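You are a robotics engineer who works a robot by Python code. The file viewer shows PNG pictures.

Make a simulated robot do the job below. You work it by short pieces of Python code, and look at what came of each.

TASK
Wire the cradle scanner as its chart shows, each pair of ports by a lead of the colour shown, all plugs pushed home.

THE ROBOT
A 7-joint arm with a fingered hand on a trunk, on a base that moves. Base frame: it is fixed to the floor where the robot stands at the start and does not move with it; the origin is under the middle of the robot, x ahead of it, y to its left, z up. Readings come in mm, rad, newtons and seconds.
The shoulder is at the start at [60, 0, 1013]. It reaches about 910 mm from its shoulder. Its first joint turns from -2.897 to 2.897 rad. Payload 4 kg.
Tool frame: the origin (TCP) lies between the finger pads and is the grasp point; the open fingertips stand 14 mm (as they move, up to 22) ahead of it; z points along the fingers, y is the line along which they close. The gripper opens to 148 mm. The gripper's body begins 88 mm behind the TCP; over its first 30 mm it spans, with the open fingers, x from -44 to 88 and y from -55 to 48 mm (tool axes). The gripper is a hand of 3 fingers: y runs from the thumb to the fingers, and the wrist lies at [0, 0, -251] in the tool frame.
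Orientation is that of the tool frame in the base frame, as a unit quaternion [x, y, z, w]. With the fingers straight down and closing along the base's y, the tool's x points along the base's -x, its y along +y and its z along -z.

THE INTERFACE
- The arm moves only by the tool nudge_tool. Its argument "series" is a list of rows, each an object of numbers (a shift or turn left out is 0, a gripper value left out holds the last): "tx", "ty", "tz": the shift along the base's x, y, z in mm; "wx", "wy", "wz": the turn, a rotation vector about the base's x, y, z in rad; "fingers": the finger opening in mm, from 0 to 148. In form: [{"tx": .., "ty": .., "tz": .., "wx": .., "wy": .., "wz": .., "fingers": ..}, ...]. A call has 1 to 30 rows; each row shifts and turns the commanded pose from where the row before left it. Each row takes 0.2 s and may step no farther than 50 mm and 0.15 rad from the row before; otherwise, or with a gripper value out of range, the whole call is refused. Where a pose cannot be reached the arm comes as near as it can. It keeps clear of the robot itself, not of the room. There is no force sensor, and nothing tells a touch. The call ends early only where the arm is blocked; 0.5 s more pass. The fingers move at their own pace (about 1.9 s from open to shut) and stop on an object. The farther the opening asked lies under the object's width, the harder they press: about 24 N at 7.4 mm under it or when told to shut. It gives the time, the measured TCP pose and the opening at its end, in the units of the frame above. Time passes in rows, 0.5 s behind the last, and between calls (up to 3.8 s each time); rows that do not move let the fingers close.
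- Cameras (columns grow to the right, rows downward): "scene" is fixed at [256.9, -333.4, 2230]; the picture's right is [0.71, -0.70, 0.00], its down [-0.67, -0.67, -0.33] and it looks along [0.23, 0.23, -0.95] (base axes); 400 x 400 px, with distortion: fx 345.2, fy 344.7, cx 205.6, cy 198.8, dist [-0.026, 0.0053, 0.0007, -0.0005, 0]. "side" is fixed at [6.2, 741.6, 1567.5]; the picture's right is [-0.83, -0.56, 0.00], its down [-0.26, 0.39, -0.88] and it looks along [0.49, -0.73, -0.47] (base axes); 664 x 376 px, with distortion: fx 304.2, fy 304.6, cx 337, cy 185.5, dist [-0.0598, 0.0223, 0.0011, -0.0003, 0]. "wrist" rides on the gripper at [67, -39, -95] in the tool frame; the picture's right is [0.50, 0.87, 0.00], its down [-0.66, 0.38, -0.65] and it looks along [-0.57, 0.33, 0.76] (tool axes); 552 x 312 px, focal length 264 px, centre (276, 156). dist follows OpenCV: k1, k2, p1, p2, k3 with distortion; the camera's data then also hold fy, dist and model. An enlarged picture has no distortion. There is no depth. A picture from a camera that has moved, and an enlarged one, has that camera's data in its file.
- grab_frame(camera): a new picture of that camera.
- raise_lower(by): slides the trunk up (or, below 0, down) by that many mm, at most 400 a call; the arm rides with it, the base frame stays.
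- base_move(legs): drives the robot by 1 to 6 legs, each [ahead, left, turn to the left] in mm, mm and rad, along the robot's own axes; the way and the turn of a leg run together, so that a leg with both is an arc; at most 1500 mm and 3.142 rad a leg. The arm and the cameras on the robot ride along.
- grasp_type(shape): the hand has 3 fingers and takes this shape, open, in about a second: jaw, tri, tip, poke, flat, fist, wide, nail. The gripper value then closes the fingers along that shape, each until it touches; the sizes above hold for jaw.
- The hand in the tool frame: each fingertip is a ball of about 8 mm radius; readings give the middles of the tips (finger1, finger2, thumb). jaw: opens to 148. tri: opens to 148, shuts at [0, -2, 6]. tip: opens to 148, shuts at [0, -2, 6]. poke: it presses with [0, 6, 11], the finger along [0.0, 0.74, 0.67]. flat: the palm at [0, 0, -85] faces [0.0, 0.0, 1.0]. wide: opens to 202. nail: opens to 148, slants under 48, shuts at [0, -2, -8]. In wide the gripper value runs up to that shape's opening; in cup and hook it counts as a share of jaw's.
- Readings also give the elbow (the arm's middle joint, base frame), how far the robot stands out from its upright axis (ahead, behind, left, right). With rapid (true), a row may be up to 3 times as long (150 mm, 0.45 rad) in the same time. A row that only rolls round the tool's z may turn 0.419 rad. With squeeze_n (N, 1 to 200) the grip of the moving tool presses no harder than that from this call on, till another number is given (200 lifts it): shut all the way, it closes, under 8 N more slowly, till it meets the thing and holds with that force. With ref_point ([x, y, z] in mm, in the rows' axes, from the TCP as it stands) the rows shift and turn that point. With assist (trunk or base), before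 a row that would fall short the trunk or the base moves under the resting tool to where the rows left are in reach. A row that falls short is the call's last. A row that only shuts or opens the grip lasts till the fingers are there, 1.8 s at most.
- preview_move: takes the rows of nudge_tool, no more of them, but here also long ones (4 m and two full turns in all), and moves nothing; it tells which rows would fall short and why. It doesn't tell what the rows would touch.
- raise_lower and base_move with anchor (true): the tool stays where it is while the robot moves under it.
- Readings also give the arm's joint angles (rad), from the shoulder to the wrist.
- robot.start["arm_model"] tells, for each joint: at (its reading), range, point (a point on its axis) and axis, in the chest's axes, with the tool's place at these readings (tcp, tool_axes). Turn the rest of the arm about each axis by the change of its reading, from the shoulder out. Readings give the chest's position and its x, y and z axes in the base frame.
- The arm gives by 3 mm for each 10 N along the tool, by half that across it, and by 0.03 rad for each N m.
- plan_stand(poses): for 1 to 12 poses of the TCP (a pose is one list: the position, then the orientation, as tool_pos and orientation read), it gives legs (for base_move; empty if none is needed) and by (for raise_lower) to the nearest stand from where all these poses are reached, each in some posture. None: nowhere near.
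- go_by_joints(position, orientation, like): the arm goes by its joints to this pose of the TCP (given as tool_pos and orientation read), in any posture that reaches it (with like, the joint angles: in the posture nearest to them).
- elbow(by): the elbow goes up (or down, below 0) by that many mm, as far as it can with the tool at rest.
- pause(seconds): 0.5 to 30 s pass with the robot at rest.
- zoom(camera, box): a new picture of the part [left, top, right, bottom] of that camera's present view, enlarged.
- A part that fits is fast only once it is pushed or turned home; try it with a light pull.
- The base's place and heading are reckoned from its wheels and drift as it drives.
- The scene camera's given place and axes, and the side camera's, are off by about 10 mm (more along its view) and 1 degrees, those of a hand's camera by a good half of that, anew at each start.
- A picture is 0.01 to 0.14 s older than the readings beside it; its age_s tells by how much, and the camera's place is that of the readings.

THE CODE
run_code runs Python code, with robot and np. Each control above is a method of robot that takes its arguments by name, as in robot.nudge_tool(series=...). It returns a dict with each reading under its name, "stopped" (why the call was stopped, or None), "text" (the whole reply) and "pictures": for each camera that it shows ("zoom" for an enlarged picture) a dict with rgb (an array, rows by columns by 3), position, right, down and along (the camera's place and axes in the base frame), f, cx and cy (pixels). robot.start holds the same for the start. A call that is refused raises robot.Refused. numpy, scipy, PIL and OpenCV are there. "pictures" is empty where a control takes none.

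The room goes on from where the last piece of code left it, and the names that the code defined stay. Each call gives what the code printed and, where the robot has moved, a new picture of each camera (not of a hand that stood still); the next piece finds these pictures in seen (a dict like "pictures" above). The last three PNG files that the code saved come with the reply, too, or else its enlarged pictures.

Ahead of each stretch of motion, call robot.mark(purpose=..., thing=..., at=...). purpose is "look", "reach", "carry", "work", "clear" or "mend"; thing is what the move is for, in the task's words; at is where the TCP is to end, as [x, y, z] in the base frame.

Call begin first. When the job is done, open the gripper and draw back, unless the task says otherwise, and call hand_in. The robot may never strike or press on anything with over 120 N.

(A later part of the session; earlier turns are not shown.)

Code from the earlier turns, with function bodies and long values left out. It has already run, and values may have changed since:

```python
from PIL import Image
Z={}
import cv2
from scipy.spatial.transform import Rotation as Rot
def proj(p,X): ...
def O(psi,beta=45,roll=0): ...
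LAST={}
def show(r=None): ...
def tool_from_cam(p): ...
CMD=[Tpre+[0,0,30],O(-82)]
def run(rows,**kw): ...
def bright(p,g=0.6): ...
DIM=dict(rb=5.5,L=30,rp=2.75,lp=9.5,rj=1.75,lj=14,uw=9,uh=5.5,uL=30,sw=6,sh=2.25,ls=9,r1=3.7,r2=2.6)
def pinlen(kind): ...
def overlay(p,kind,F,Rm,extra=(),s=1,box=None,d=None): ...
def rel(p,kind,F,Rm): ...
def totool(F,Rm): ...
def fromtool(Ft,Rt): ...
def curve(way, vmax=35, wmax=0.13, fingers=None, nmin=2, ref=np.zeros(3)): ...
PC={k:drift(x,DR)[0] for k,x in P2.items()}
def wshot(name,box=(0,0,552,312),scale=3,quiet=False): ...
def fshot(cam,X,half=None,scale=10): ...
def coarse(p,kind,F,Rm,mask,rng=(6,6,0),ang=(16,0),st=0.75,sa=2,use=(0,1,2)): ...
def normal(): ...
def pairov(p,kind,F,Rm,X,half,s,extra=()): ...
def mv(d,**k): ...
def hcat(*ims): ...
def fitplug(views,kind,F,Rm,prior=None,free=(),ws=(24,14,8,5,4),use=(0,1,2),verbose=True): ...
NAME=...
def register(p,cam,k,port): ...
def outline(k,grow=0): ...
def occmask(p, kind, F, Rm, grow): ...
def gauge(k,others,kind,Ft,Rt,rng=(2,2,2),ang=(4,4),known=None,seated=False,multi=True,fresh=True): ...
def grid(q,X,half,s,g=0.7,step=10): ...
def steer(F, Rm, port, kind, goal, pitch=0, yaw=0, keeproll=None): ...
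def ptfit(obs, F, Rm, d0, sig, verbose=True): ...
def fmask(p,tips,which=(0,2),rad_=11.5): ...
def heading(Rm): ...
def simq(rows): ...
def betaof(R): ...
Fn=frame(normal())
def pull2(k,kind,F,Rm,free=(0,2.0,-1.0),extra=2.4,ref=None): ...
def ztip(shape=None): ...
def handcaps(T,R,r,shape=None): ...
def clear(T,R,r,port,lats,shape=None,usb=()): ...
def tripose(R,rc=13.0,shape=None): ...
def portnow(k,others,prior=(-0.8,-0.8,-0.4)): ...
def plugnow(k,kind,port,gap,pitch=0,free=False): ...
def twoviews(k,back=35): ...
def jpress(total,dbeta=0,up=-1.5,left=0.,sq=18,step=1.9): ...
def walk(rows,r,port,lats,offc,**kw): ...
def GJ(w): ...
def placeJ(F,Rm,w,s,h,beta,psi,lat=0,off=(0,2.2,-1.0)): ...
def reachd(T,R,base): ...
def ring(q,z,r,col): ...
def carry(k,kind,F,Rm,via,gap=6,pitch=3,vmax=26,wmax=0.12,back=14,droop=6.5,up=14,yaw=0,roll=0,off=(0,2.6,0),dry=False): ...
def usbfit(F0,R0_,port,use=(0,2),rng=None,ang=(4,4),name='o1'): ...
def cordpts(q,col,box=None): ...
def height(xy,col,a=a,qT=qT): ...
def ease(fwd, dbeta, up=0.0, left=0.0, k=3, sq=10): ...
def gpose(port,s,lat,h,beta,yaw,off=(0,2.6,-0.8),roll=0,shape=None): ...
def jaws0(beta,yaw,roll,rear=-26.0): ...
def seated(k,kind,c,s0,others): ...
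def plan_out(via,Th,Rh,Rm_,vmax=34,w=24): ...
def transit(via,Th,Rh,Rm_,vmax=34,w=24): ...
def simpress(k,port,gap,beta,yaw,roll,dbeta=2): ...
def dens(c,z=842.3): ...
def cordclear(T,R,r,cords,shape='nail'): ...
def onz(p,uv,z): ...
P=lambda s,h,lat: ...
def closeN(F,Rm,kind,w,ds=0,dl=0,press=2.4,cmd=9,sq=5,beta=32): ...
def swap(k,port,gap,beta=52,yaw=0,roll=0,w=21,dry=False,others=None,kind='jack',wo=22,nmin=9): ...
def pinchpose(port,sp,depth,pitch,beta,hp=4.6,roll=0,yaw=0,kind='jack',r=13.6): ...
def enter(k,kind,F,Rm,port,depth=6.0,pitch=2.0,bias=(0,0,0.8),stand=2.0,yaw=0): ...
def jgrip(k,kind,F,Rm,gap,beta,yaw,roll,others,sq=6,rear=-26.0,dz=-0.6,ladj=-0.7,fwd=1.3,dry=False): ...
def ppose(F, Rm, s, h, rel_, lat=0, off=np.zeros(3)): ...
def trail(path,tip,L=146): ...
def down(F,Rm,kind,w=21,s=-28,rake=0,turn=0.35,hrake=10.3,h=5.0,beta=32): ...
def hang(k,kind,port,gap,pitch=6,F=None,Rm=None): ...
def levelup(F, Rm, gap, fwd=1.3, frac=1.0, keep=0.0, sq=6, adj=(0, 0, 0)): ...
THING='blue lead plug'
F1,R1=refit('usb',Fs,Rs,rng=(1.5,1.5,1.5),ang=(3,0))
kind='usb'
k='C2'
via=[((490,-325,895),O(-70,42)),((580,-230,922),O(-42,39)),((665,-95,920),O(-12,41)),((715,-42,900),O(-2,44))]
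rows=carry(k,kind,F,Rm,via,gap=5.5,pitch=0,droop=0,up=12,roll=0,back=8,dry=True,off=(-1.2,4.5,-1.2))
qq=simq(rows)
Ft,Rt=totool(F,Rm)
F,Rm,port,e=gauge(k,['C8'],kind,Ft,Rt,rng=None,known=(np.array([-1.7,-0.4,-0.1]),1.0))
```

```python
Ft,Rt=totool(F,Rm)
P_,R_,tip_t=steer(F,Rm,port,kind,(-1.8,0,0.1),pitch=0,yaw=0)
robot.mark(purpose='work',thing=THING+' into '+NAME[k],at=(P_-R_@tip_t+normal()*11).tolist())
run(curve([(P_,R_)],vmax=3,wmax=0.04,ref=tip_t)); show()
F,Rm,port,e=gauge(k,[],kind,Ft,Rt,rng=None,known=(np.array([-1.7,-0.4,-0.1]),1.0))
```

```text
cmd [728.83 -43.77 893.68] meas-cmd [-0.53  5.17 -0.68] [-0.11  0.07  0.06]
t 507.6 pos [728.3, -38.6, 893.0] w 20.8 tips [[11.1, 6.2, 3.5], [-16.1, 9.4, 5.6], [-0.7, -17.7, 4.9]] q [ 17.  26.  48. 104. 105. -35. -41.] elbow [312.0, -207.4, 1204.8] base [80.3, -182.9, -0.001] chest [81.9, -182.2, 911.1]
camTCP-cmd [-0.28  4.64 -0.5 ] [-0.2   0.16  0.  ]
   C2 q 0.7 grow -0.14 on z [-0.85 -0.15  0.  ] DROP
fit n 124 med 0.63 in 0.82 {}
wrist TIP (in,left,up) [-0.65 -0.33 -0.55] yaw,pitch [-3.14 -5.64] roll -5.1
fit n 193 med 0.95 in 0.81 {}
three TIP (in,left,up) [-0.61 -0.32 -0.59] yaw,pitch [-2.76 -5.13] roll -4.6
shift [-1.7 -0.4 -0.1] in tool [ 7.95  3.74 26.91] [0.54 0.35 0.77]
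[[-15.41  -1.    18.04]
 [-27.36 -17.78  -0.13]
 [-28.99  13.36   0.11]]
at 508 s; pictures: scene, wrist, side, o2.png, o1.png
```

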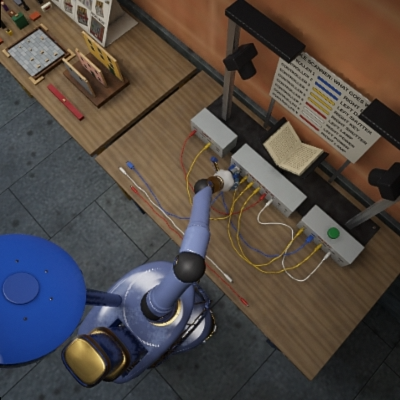

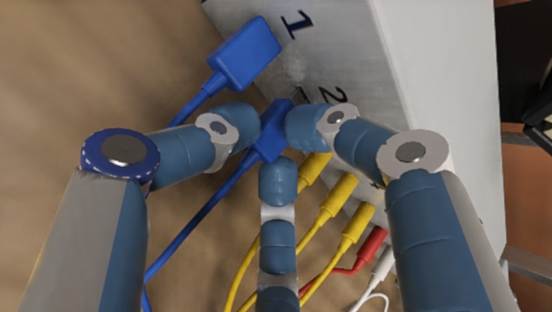

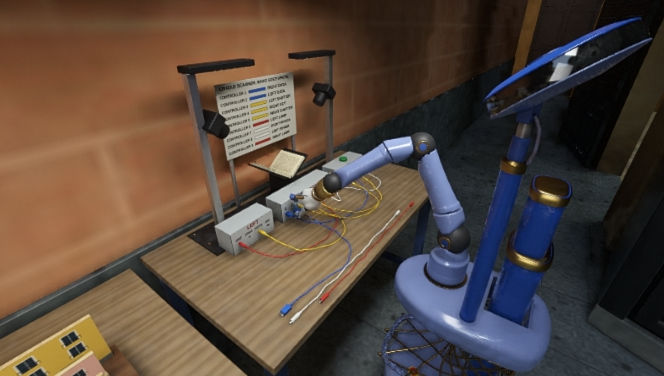

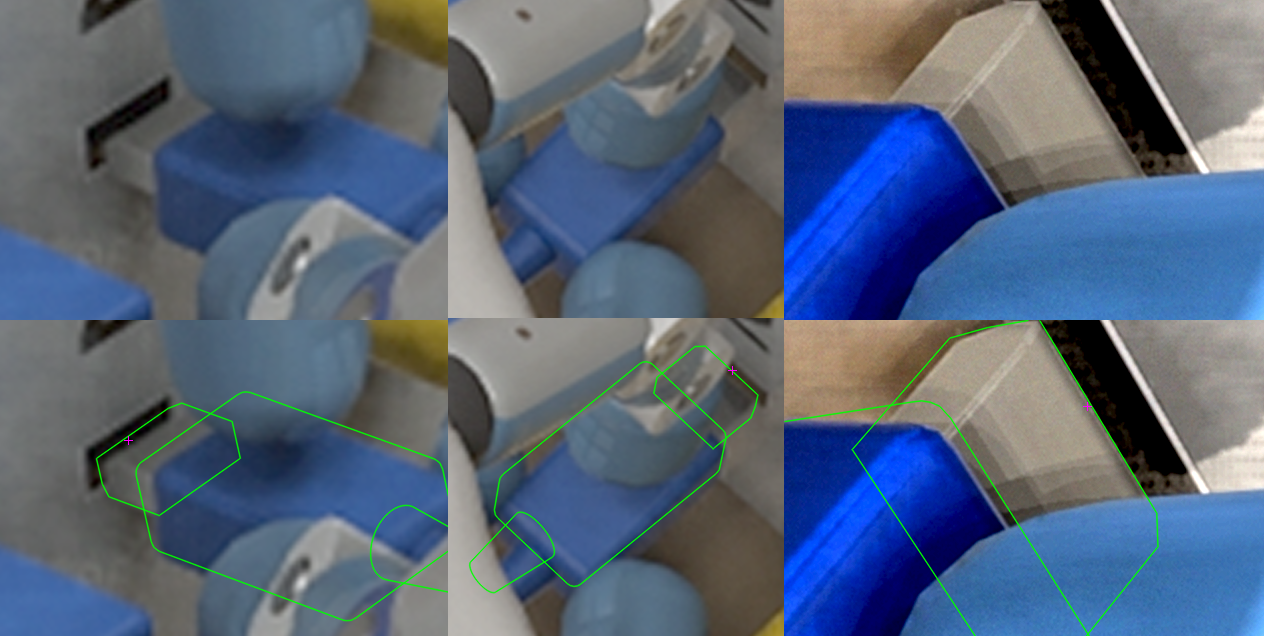

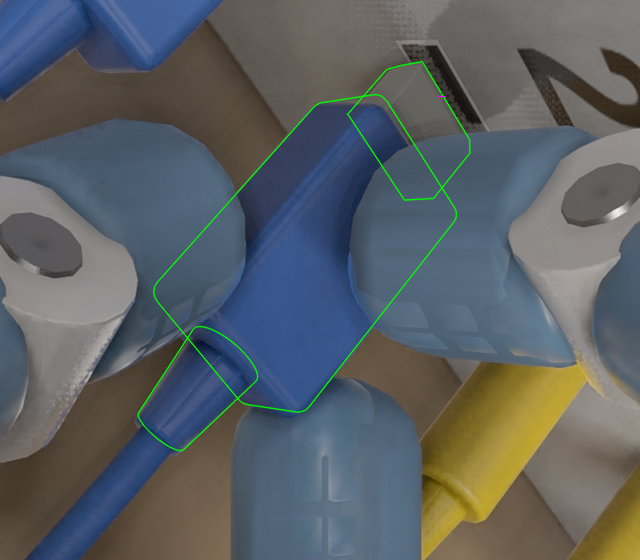

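```python
F0,R0_=fromtool(Ft,Rt); p=Z['Wz']; m=fmask(p,LAST['fingertips'])
ia,ba=grid(p,F0-R0_[:,0]*12,(280,300),1.7,step=20); Image.fromarray(ia).save('o2.png')
print('predicted TIP',(F0+R0_[:,0]*9-port)@Fn)
Image.fromarray(overlay(p,kind,F0,R0_,extra=[[port]],box=(400,100,1000,750),s=1.5)).save('o1.png')
```

```text
predicted TIP [ 0.01 -0.92 -0.77]
at 508 s; pictures: o2.png, o1.png
```

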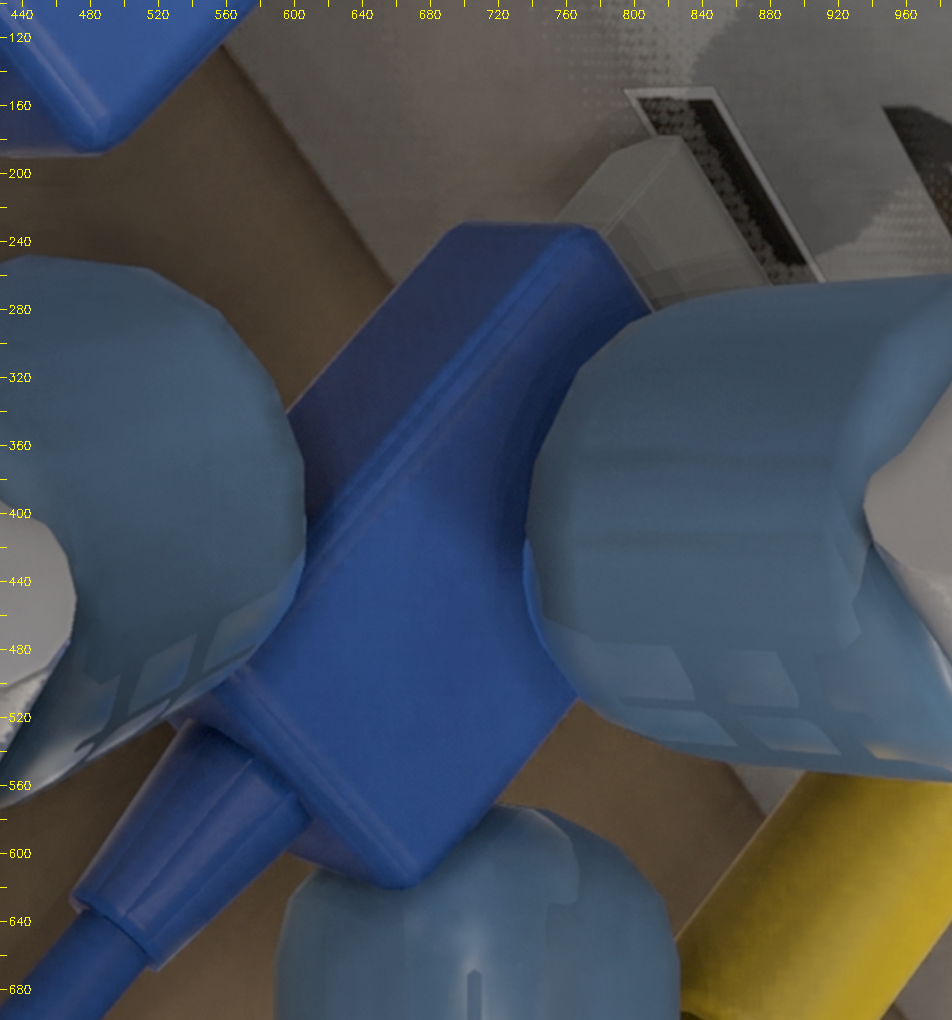

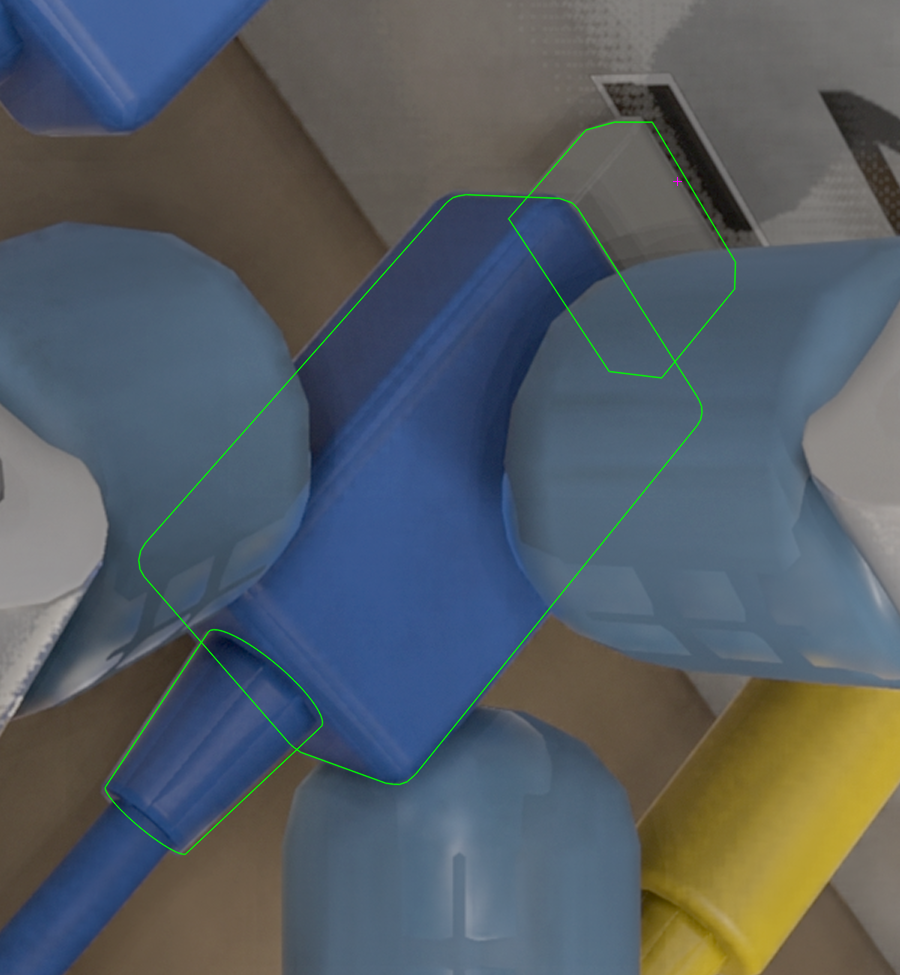

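```python
ol=outline('C2')[0]@Fn; print(ol.min(0),ol.max(0))
hw,hh=ol[:,1].max(),ol[:,2].max()
F0b=F0+Fn@np.array([0,0.2,0]); 
a=register(fshot('side',PC[k]-normal()*12,half=(10,7),scale=40),'side',k,port)
ia,ba=grid(a,port-normal()*8,(130,100),4.5,step=10); Image.fromarray(ia).save('o2.png')
for nm,X in (('slot TL',port+Fn@[0,hw,hh]),('slot BL',port+Fn@[0,hw,-hh]),('body FTL',F0b+R0_@[-0.6,7.9,4.9]),('body FBL',F0b+R0_@[-0.6,7.9,-4.9]),('shell FTL',F0b+R0_@[9,6,2.3])): print(nm,proj(p,X),proj(a,X))
```

```text
[-0.   -6.35 -2.85] [0.   6.35 2.85]
slot TL [840.33 162.59] [280.72 243.69]
slot BL [795.28 163.04] [284.6  289.98]
body FTL [777.57 233.69] [343.38 266.04]
body FBL [703.19 230.65] [349.91 345.66]
shell FTL [835.21 172.8 ] [288.79 250.09]
at 508 s; pictures: o2.png
```

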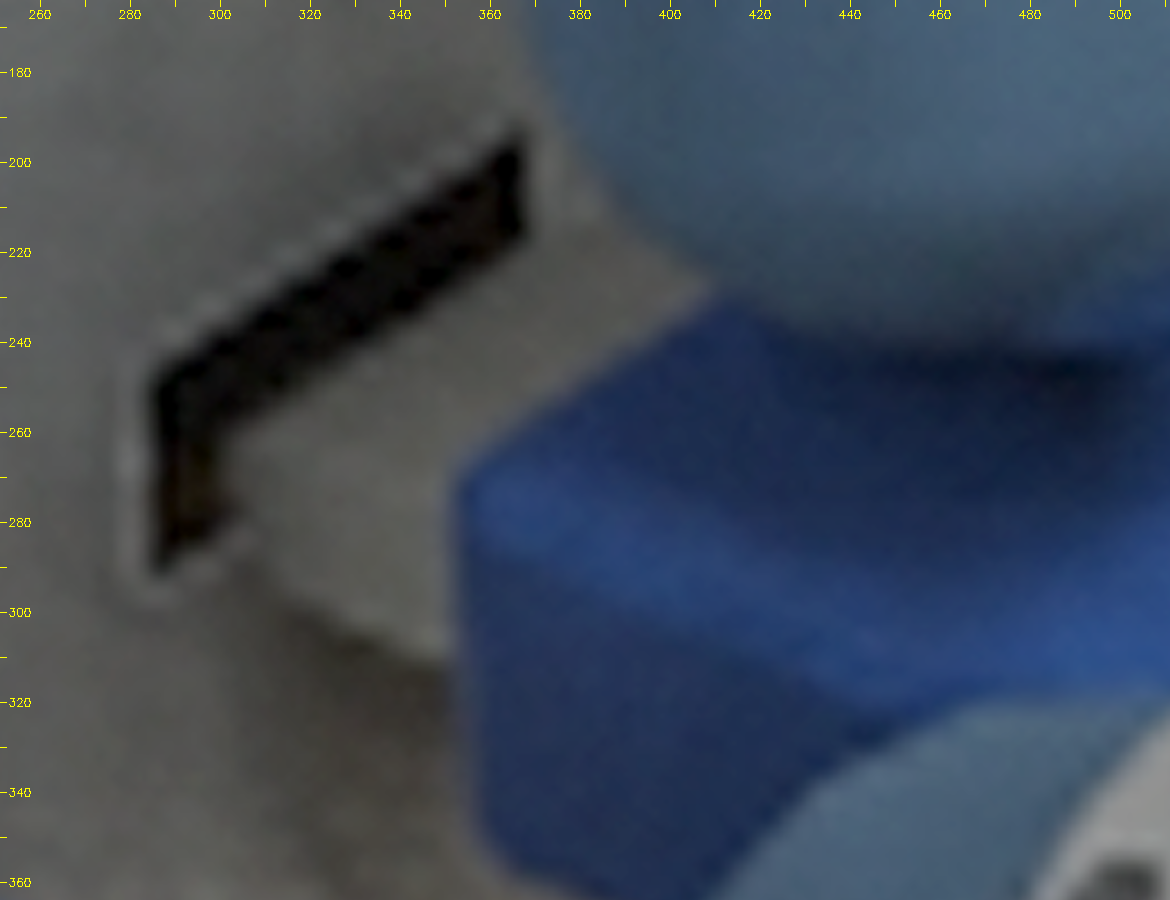

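```python
def jac(q_,X): return np.array([(proj(q_,X+Fn[:,i]*0.5)-proj(q_,X-Fn[:,i]*0.5)) for i in range(3)]).T
Jw,Js=jac(p,port),jac(a,port); print(Jw,Js)
dl=np.linalg.lstsq(np.vstack([Jw,Js*1.0]),np.r_[-4.2,6.8,7.8,4.6],rcond=None); print(dl[0],dl[1])
print('TIP',(F0b+R0_[:,0]*9-port)@Fn+dl[0])
```

```text
[[ 6.59 -5.23  7.88]
 [-7.74 -8.85  0.24]] [[-7.1  -6.56 -0.66]
 [-3.    4.22 -8.1 ]]
[-0.2  -0.72 -0.87] [2.03]
TIP [-0.19 -1.44 -1.64]
at 508 s; pictures: none, as the robot has not moved
```

```python
b=register(fshot('scene',PC[k]-normal()*15,half=(9,9),scale=40),'scene',k,port)
ib,bb=grid(b,port-normal()*18,(240,240),2.2,step=20)
for t_,col in ((0,(0,255,0)),(1.2,(255,0,255))):
    Fx=F0b+Fn@(dl[0]+t_*np.array([-1,0.93,1.1]))
    for pts in ([(0,-8.5,4.5),(-29.6,-8.5,4.5)],[(-29.6,-8.5,4.5),(-29.6,8.5,4.5)],[(0,-8.5,4.5),(0,0,4.5)],[(0,-8.5,-4.5),(-29.6,-8.5,-4.5)],[(-29.6,8.5,4.5),(-15,8.5,4.5)]):
        uv=[(proj(b,Fx+R0_@np.array(x,float))-bb[:2])*2.2 for x in pts]; cv2.line(ib,tuple(np.round(uv[0]).astype(int).tolist()),tuple(np.round(uv[1]).astype(int).tolist()),col,1,cv2.LINE_AA)
for x in outline('C2')[0]: cv2.circle(ib,tuple(np.round((proj(b,port+x)-bb[:2])*2.2).astype(int).tolist()),1,(255,255,0),-1)
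Image.fromarray(ib).save('o1.png')
```

```text
at 508 s; pictures: o1.png
```

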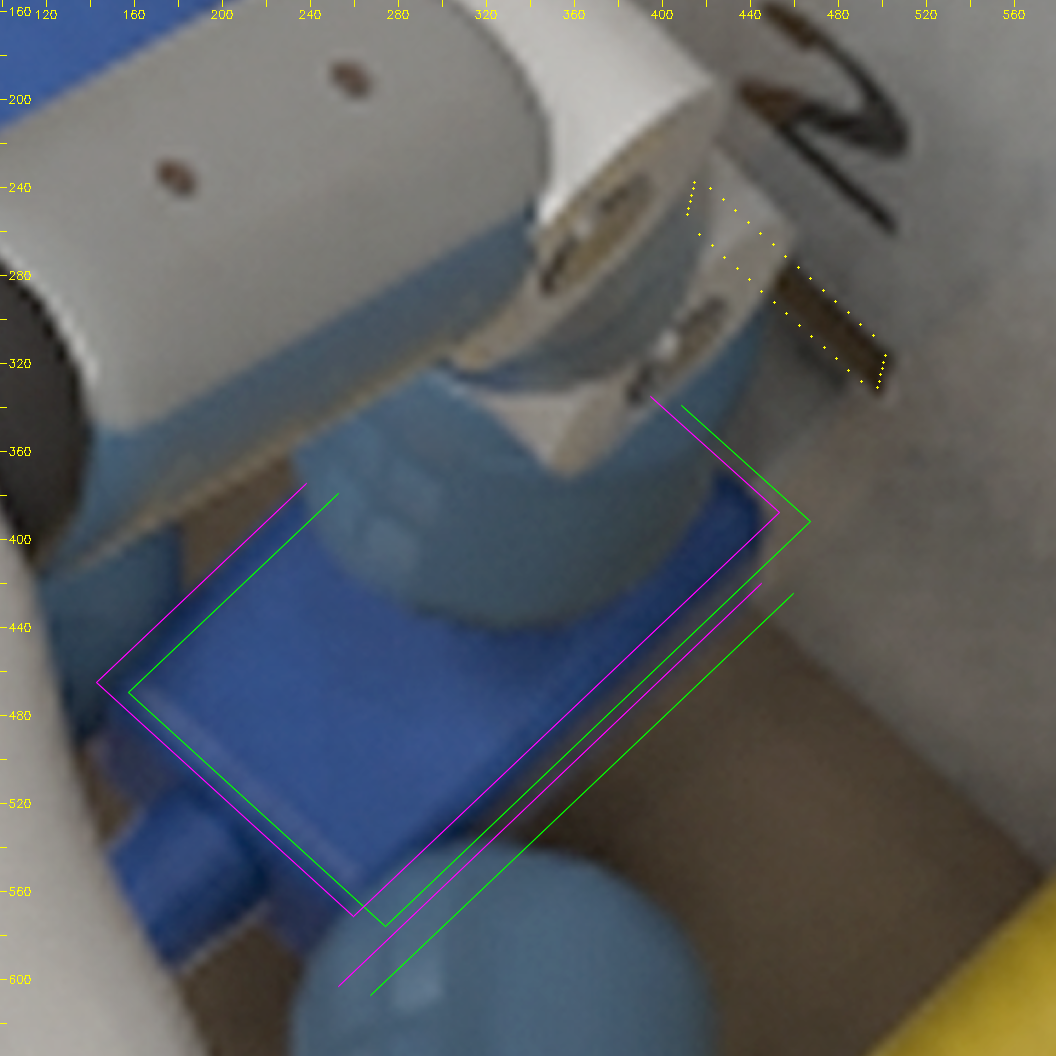

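```python
import inspect
show()
print(Ft,Rt, fromtool(Ft,Rt), PC['C2'], pinlen('usb'))
```

```text
t 507.6 pos [728.3, -38.6, 893.0] w 20.8 tips [[11.1, 6.2, 3.5], [-16.1, 9.4, 5.6], [-0.7, -17.7, 4.9]] q [ 17.  26.  48. 104. 105. -35. -41.] elbow [312.0, -207.4, 1204.8] base [80.3, -182.9, -0.001] chest [81.9, -182.2, 911.1]
[ 7.18  4.51 28.02] [[ 0.62  0.48  0.61]
 [ 0.34 -0.87  0.35]
 [ 0.71 -0.01 -0.71]] (array([754.34, -40.29, 879.36]), array([[ 1.  ,  0.01, -0.  ],
       [-0.01,  1.  ,  0.  ],
       [ 0.  , -0.  ,  1.  ]])) [765.05 -39.08 880.23] 9.0
at 508 s; pictures: none, as the robot has not moved
```

```python
robot.mark(purpose='work',thing='blue lead plug into '+NAME['C2'],at=(CMD[0]+Fn@np.array([7,0.2,0.2])).tolist())
run([mv((1.0,0.2,0.2)),mv((2,0,0)),mv((2,0,0)),mv((2,0,0))],squeeze_n=13); show()
wshot('Wz',(160,60,400,220),6)
F0,R0_=fromtool(Ft,Rt)
pt=PC['C2']+np.array([-1.8,-0.6,-0.1])
F,Rm=usbfit(F0,R0_,pt)
twoviews('C2',back=20)
```

```text
cmd [735.84 -43.68 893.88] meas-cmd [-0.54  6.48 -1.88] [-0.23  0.15  0.01]
t 509.0 pos [735.3, -37.2, 892.0] w 18.1 tips [[3.4, 2.3, -0.6], [-11.2, 8.9, 3.8], [0.5, -13.0, 3.6]] q [ 17.  27.  48. 103. 105. -35. -42.] elbow [318.0, -208.2, 1200.0] base [80.2, -182.9, -0.001] chest [81.7, -182.1, 911.1]
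camTCP-cmd [-0.44  5.69  0.15] [-0.18  0.19  0.  ]
fit n 72 med 1.25 in 0.58 {}
TIP [6.97 0.71 2.07] yaw,pitch [0.22 2.08] roll 0.7
[[-22.81   0.33  16.31]
 [-26.94 -12.6    6.72]
 [-27.14  12.23   6.33]]
at 509 s; pictures: scene, wrist, side, o1.png, o2.png
```

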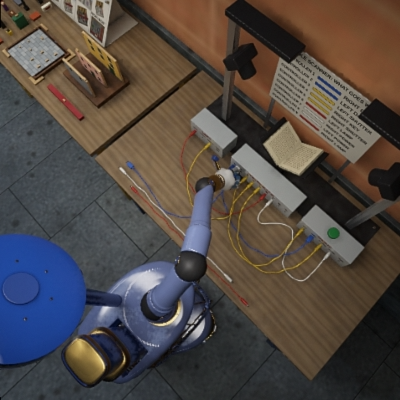

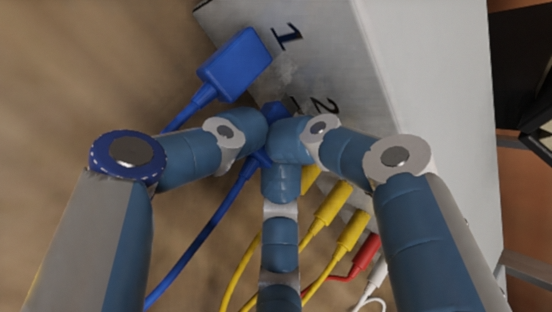

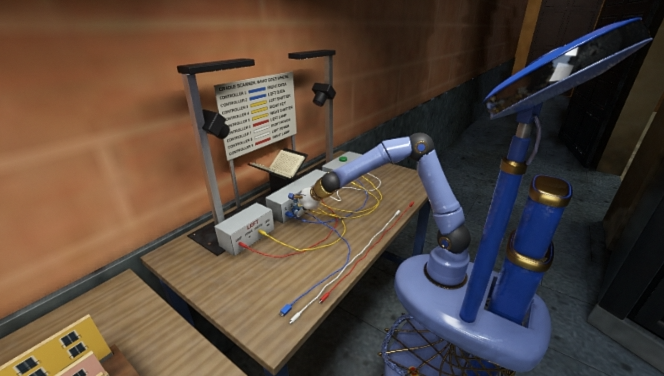

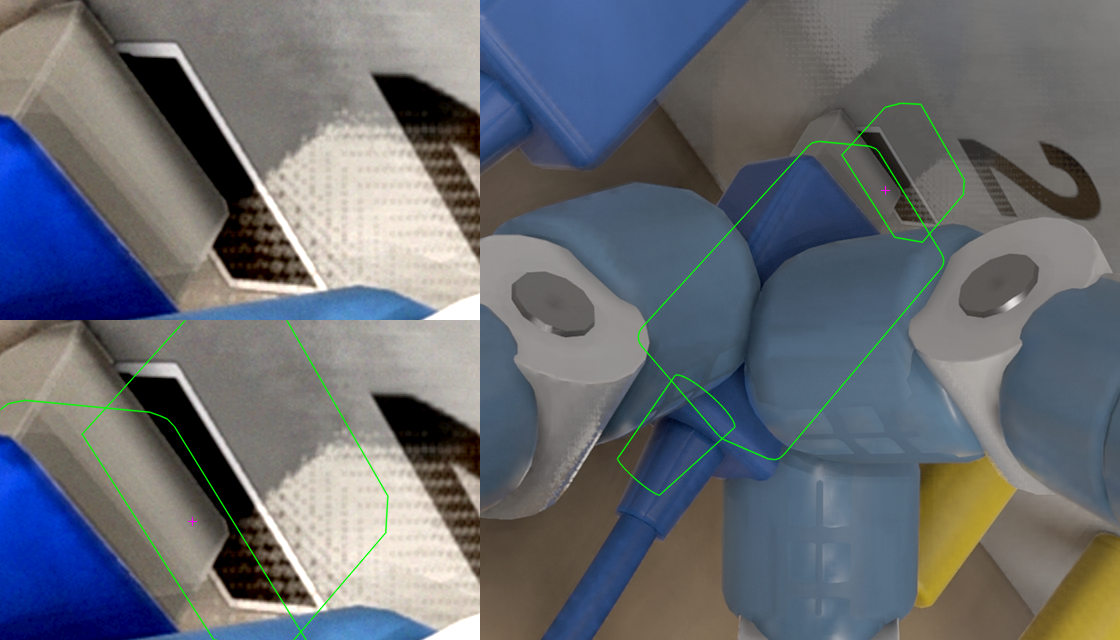

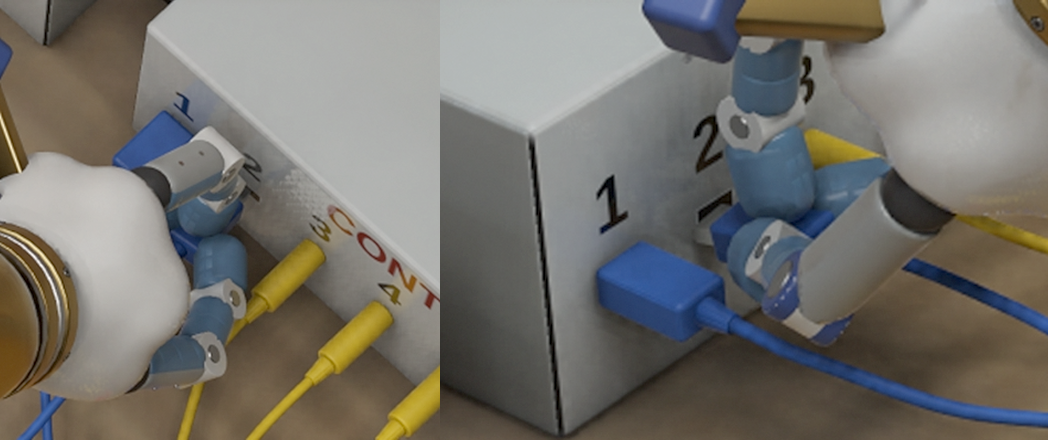

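```python
b=fshot('scene',PC['C2']+[-15,0,-3],half=(11,11),scale=24); a=fshot('side',PC['C2']+[-15,0,-3],half=(12,10),scale=26)
Image.fromarray(hcat(bright(b,0.7)['rgb'],bright(a,0.7)['rgb'])).save('o2.png')
Image.fromarray(bright(Z['Wz'],0.7)['rgb']).save('o1.png')
```

```text
at 509 s; pictures: o2.png, o1.png
```

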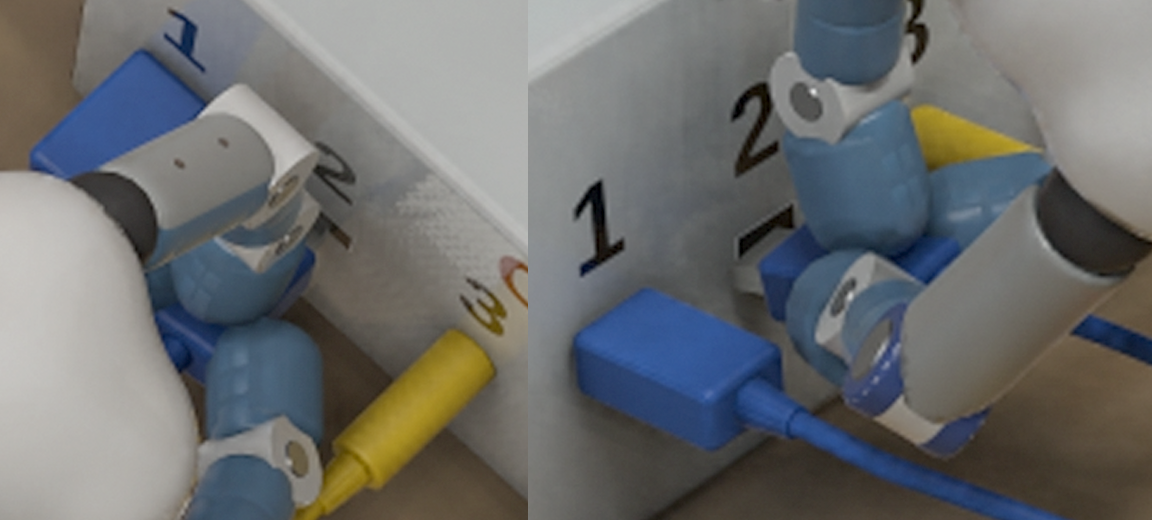

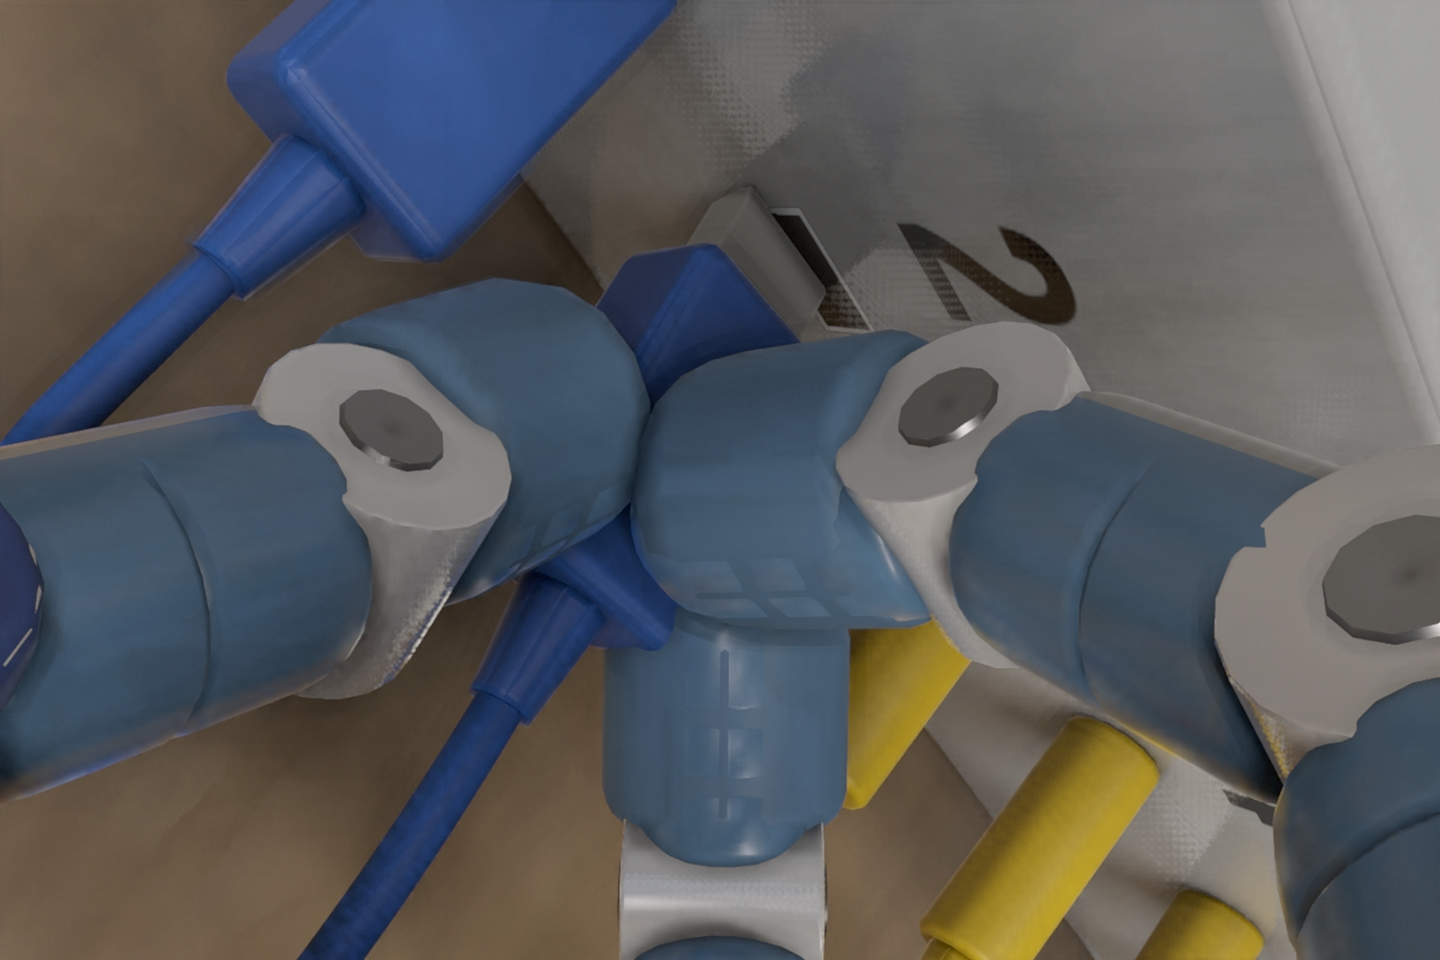

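```python
print(DIM)
pt=portnow('C2',['C2'],prior=(-1.8,-0.6,-0.1)) if False else PC['C2']+np.array([-1.8,-0.6,-0.1])
p=Z['Wz']; m=fmask(p,LAST['fingertips'])
Fi=pt+Fn@np.array([-9,2,-4.5]); Ri=Fn.copy()
Z['hD']=fshot('side',PC['C2']-normal()*15); Z['hS']=fshot('scene',PC['C2']-normal()*15)
hD=register(Z['hD'],'side','C2',pt); hS=register(Z['hS'],'scene','C2',pt)
F,Rm=coarse(p,'usb',Fi,Ri,m,(2,3,3),(8,8))
print((F-pt)@Fn, np.degrees(Rm[:,0]@Fn)[1:])
vs=[(p,m,1)]+[(q,occmask(q,'usb',F,Rm,0.5),0.4) for q in(hD,hS)]
F,Rm=fitplug(vs,'usb',F,Rm,prior=lambda F_,R_: np.degrees(Rot.from_matrix(Fn.T@R_).as_rotvec())*0.1,ws=(14,10,7,5,4))
print('TIP',(F+Rm[:,0]*9-pt)@Fn,'yaw,pitch',np.degrees(Rm[:,0]@Fn)[1:],'roll',np.degrees(Rm[:,1]@Fn[:,2]).round(1)); print(rel(p,'usb',F,Rm))
Image.fromarray(overlay(p,'usb',F,Rm,extra=[[pt]],box=(300,100,1100,800),s=1.2)).save('o1.png')
Image.fromarray(hcat(*[pairov(q,'usb',F,Rm,X,hf,s_,[[pt]]) for q,hf,s_,X in((hD,(60,45),4,F-normal()*8),(hS,(60,45),4,F-normal()*14))])).save('o2.png')
```

```text
{'rb': 5.95, 'L': 30, 'rp': 2.75, 'lp': 9.0, 'rj': 1.75, 'lj': 14, 'uw': 8.5, 'uh': 5.5, 'uL': 29.6, 'sw': 6, 'sh': 2.3, 'ls': 9.0, 'r1': 3.96, 'r2': 2.75, 'ur': 1.4}
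[-7.37  2.81 -2.7 ] [5.97 4.  ]
fit n 262 med 0.63 in 0.8 {}
TIP [ 1.46  3.5  -2.36] yaw,pitch [ 1.3  -2.89] roll -7.3
[[-18.88  -1.98  18.19]
 [-22.4  -14.83   8.26]
 [-22.11  10.     7.88]]
at 509 s; pictures: o1.png, o2.png
```

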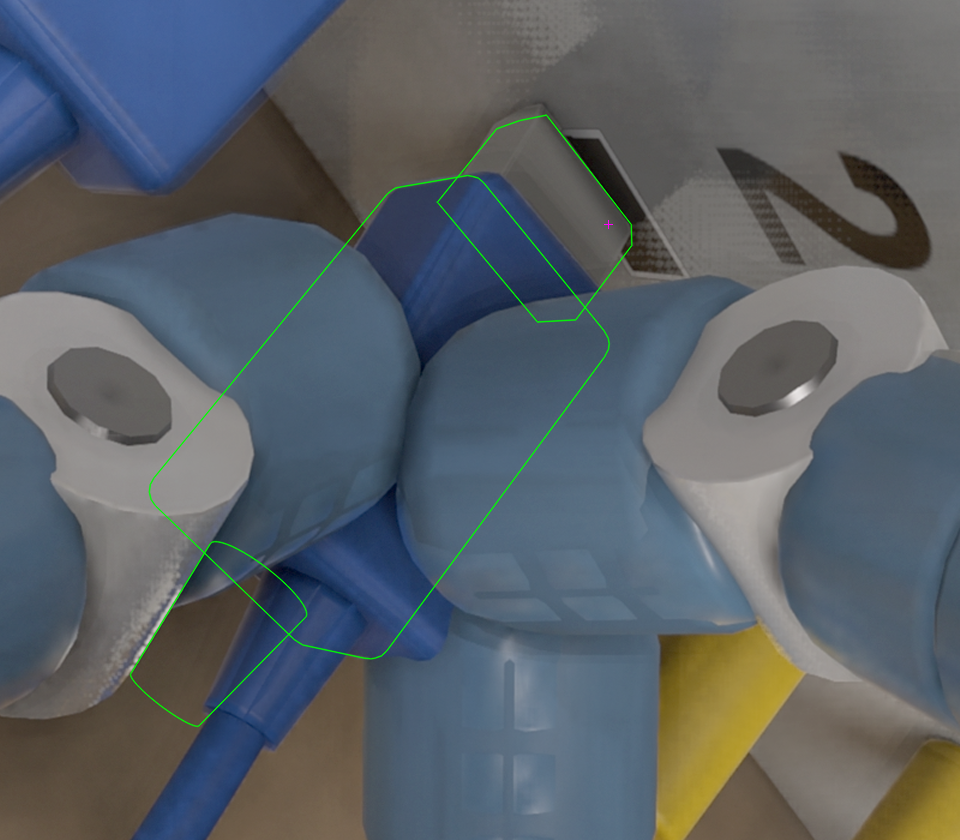

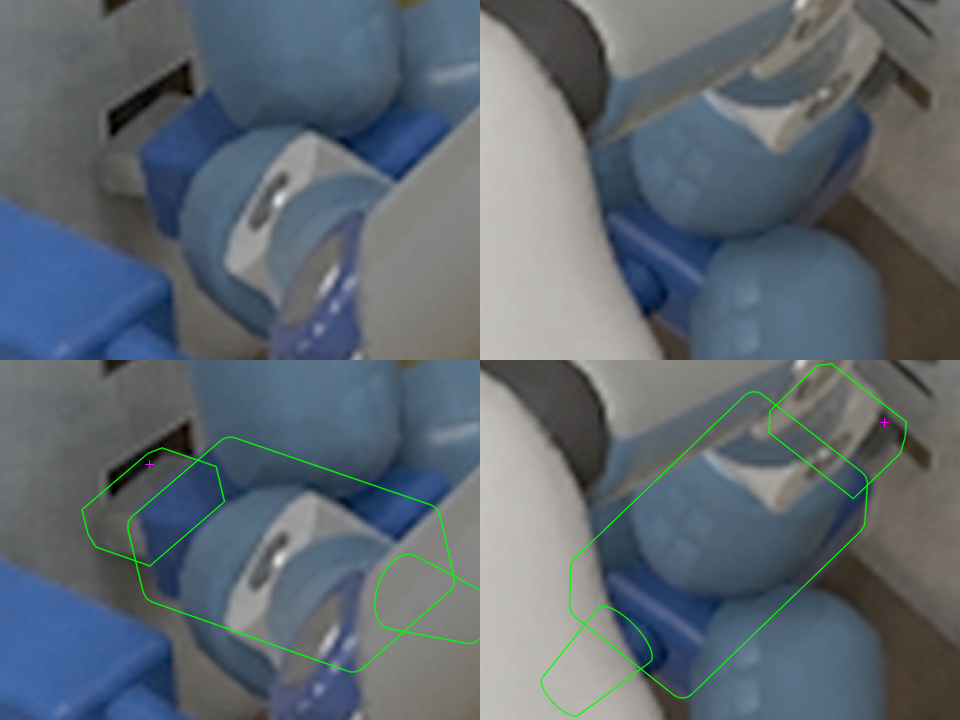

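```python
ar=register(a,'side','C2',pt); br=register(b,'scene','C2',pt)
obs=[(p,np.array([700,252.]),lambda d:(-0.5,8.0,5.1),3),(p,np.array([655,632.]),lambda d:(-29.2,-8.1,5.1),3),(p,np.array([502,704.]),lambda d:(-39.6,0,0),2),
     (p,np.array([752,190.]),lambda d:(9,5.4,1.7),3),(p,np.array([825,289.]),lambda d:(9,-5.4,1.7),3),
     (ar,np.array([236,262.]),lambda d:(-0.4,8.1,5.1),1.5),(ar,np.array([427,243.]),lambda d:(-29.2,-8.1,5.1),1.5),(ar,np.array([245,318.]),lambda d:(-0.4,8.1,-5.1),1),(ar,np.array([207,268.]),lambda d:(8.5,5.7,2.0),1),
     (br,np.array([162,315.]),lambda d:(-29.2,8.1,5.1),1.5),(br,np.array([312,253.]),lambda d:(-0.4,-8.1,5.1),1.5)]
F,Rm,_=ptfit(obs,pt+Fn@np.array([-9,2,-4.5]),Fn.copy(),{},{})
def rep(F,Rm,pt): print('TIP',(F+Rm[:,0]*9-pt)@Fn,'yaw,pitch',np.degrees(Rm[:,0]@Fn)[1:],'roll',np.degrees(Rm[:,1]@Fn[:,2]).round(1)); print(rel(Z['Wz'],'usb',F,Rm))
rep(F,Rm,pt)
F,Rm=fitplug([(p,m,1)]+[(q,occmask(q,'usb',F,Rm,0.5),0.4) for q in(hD,hS)],'usb',F,Rm,prior=lambda F_,R_,R0=Rm.copy(): np.degrees(Rot.from_matrix(R0.T@R_).as_rotvec())*0.3,ws=(7,5,4))
rep(F,Rm,pt)
Image.fromarray(overlay(p,'usb',F,Rm,extra=[[pt]],box=(300,100,1100,800),s=1.2)).save('o1.png')
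Image.fromarray(hcat(*[pairov(q,'usb',F,Rm,X,hf,s_,[[pt]]) for q,hf,s_,X in((hD,(60,45),4,F-normal()*8),(hS,(60,45),4,F-normal()*14))])).save('o2.png')
```

```text
[[0.3, 0.1], [0.4, 2.0], [-1.0, 0.0], [-0.1, 0.5], [0.1, -0.7], [-1.8, 1.6], [0.2, 0.5], [-0.9, 0.9], [-2.1, 0.3], [-1.7, -0.6], [2.3, 0.1]]
TIP [ 2.54  2.67 -4.33] yaw,pitch [ 5.35 -6.57] roll -6.2
[[-21.28   0.87  18.19]
 [-25.06 -11.66   7.95]
 [-22.97  13.08   7.79]]
fit n 230 med 0.74 in 0.77 {}
TIP [ 2.46  3.26 -4.25] yaw,pitch [ 4.49 -9.98] roll -0.6
[[-22.28  -0.12  16.26]
 [-25.26 -12.73   5.85]
 [-23.53  12.04   5.75]]
at 509 s; pictures: o1.png, o2.png
```

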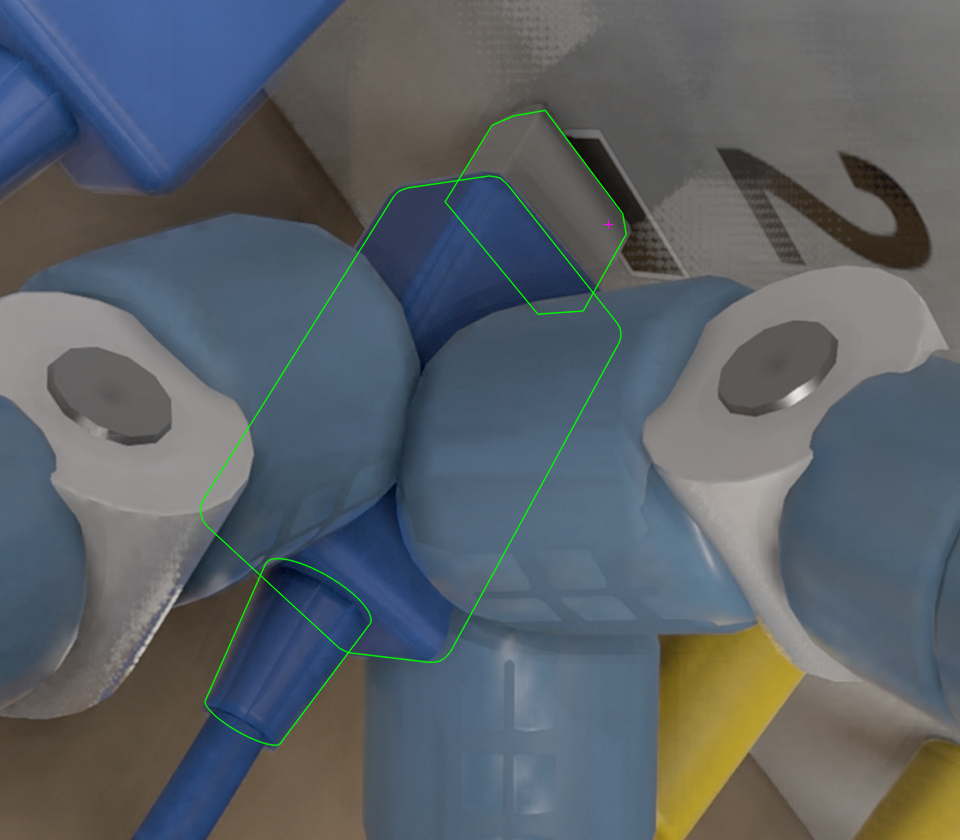

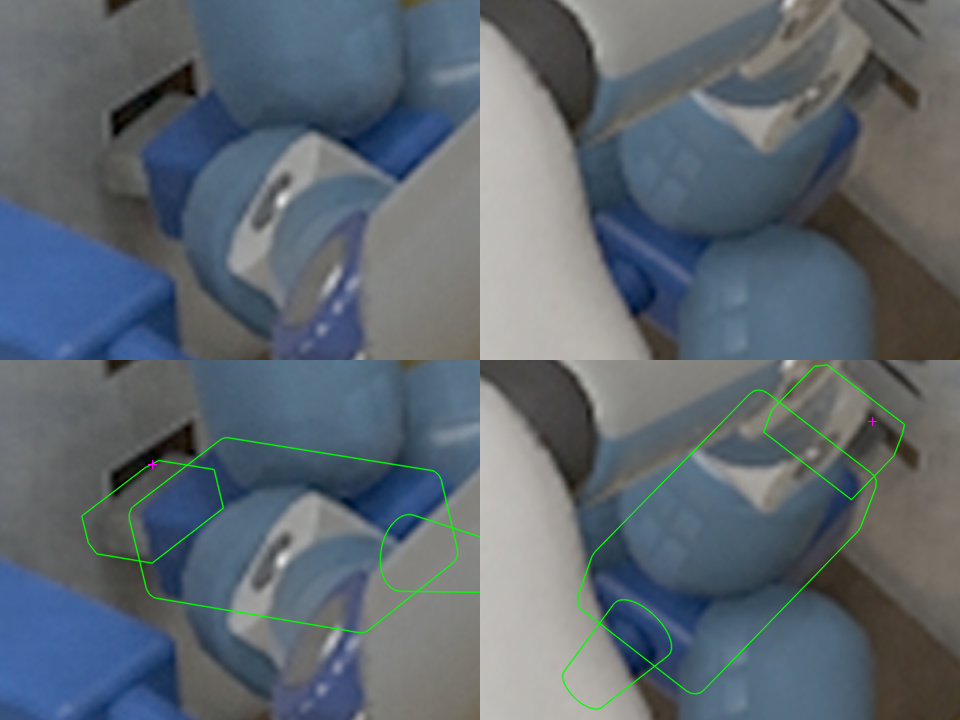

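```python
T,R=tool_from_cam(p); tp=T+np.array(LAST['fingertips'])@R.T
def balls(q,img,s,box,r=8):
    for t in tp:
        uv=(proj(q,t)-np.array(box[:2]))*s; rr=q['f']/np.linalg.norm(t-q['position'])*r*s
        cv2.circle(img,(int(uv[0]),int(uv[1])),int(rr),(255,0,0),1)
    return img
i1=balls(p,np.ascontiguousarray(overlay(p,'usb',F,Rm,extra=[[pt]],box=(200,100,1100,900),s=0.8)),0.8,(200,100))
i2=balls(ar,np.ascontiguousarray(overlay(ar,'usb',F,Rm,extra=[[pt]])),1,(0,0))
i3=balls(br,np.ascontiguousarray(overlay(br,'usb',F,Rm,extra=[[pt]])),1,(0,0))
Image.fromarray(i1).save('o1.png'); Image.fromarray(hcat(i2,i3)).save('o2.png')
print(LAST['text'][:900])
```

```text
clock: 509.0
tool_pos: [735.3, -37.2, 892.0]
orientation: [0.896, 0.224, 0.368, 0.105]
width: 18.1
shape: jaw
fingertips: [[3.4, 2.3, -0.6], [-11.2, 8.9, 3.8], [0.5, -13.0, 3.6]]
joint angles: [0.297, 0.475, 0.833, 1.789, 1.826, -0.616, -0.73]
elbow: [318.0, -208.2, 1200.0]
joints allow a turn about the tool's z of: [4.363, -2.269]
trunk travel left (down, up): [-346.0, 244.0]
robot x, y, heading: [80.2, -182.9, -0.001]
stands out: [674.0, 324.0, 320.0, 301.0]
chest position: [81.7, -182.1, 911.1]
chest axes: [[1.0, -0.0041, 0.0002], [0.0041, 1.0, -0.0001], [-0.0002, 0.0001, 1.0]]
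at 509 s; pictures: o1.png, o2.png
```

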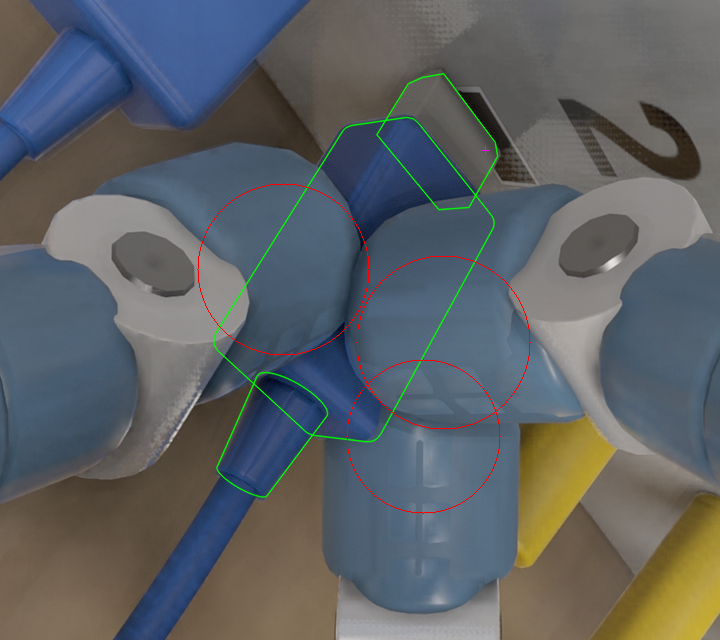

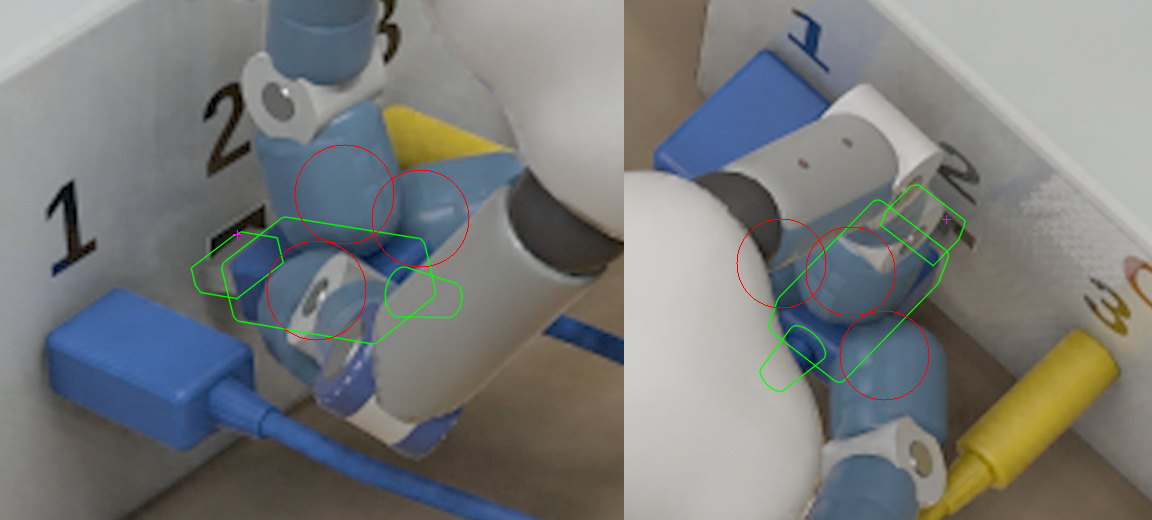

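```python
Fc=F+Fn@np.array([-1.8,-0.8,0]); Ft2,Rt2=totool(Fc,Rm); print(Ft2,Rt2)
Rw=Fn@Rt2.T
print('beta',betaof(Rw),'heading',heading(Rw) if callable(heading) else None)
for g in (9,5,2.5,0):
    T_=pt-normal()*g-Rw@Ft2
    print(g,[clear(T_,Rw,r_,pt,[36,-36],'jaw',usb=(36,)) for r_ in (12.5,)])
```

```text
[ 2.34  0.4  25.65] [[ 0.54  0.43  0.72]
 [ 0.2  -0.9   0.38]
 [ 0.82 -0.06 -0.57]]
beta 54.85126820553814 heading 37.50407693874975
9 [{36: (2.6, 1.7), -36: (7.9, 4.7), 'table': 35.7, 'panel': 10.9}]
5 [{36: (0.5, 1.4), -36: (6.3, 4.4), 'table': 35.7, 'panel': 6.9}]
2.5 [{36: (-0.6, 1.2), -36: (5.4, 4.2), 'table': 35.7, 'panel': 4.4}]
0 [{36: (-1.8, 1.1), -36: (4.8, 4.0), 'table': 35.7, 'panel': 1.9}]
at 509 s; pictures: none, as the robot has not moved
```

```python
F,Rm=Fc,Rm; Ft,Rt=totool(F,Rm)
P_,R_,tip_t=steer(F,Rm,pt,'usb',(-3.5,0,0.3))
t0=CMD[0]+CMD[1]@tip_t
rows=curve([(t0-normal()*5.5,CMD[1].copy()),(P_-normal()*2.5,R_),(P_,R_)],vmax=3.5,wmax=0.05,ref=tip_t)
print(len(rows),simq(rows)[[0,-1]].round(0)); print(robot.preview_move(series=rows)['text'])
robot.mark(purpose='mend',thing='blue lead plug: line it up again with '+NAME['C2'],at=(P_-R_@tip_t).tolist())
run(rows); show()
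wshot('Wz',(160,60,400,220),6)
F0,R0_=fromtool(Ft,Rt); F,Rm=usbfit(F0,R0_,pt,use=(0,1,2)); twoviews('C2',back=20)
```

```text
8 [[ 18.  26.  48. 103. 105. -34. -42.]
 [ 12.  24.  41. 112.  79. -36.  -9.]]
every row is in reach
fingertips at the last pose, as now bent (base frame): [[730.0, -39.0, 895.0], [727.0, -52.0, 885.0], [729.0, -27.0, 884.0]]
cmd [728.95 -43.89 893.18] meas-cmd [-0.75  6.09 -2.38] [-0.12  0.07 -0.12]
t 511.2 pos [728.2, -37.8, 890.8] w 17.1 tips [[3.4, 1.5, 0.3], [-11.8, 8.4, 4.5], [0.5, -13.0, 3.6]] q [ 11.  24.  41. 111.  80. -37.  -9.] elbow [305.6, -189.2, 1206.0] base [80.3, -182.9, -0.001] chest [82.1, -182.1, 911.1]
camTCP-cmd [ 0.13  5.82 -1.54] [-0.12  0.21 -0.27]
fit n 111 med 0.97 in 0.66 {}
TIP [-3.36  0.49 -1.15] yaw,pitch [-2.15 -1.73] roll -2.0
[[-19.89  -0.41  14.65]
 [-22.54 -13.51   3.81]
 [-21.8   11.15   5.04]]
at 511 s; pictures: scene, wrist, side, o1.png, o2.png
```

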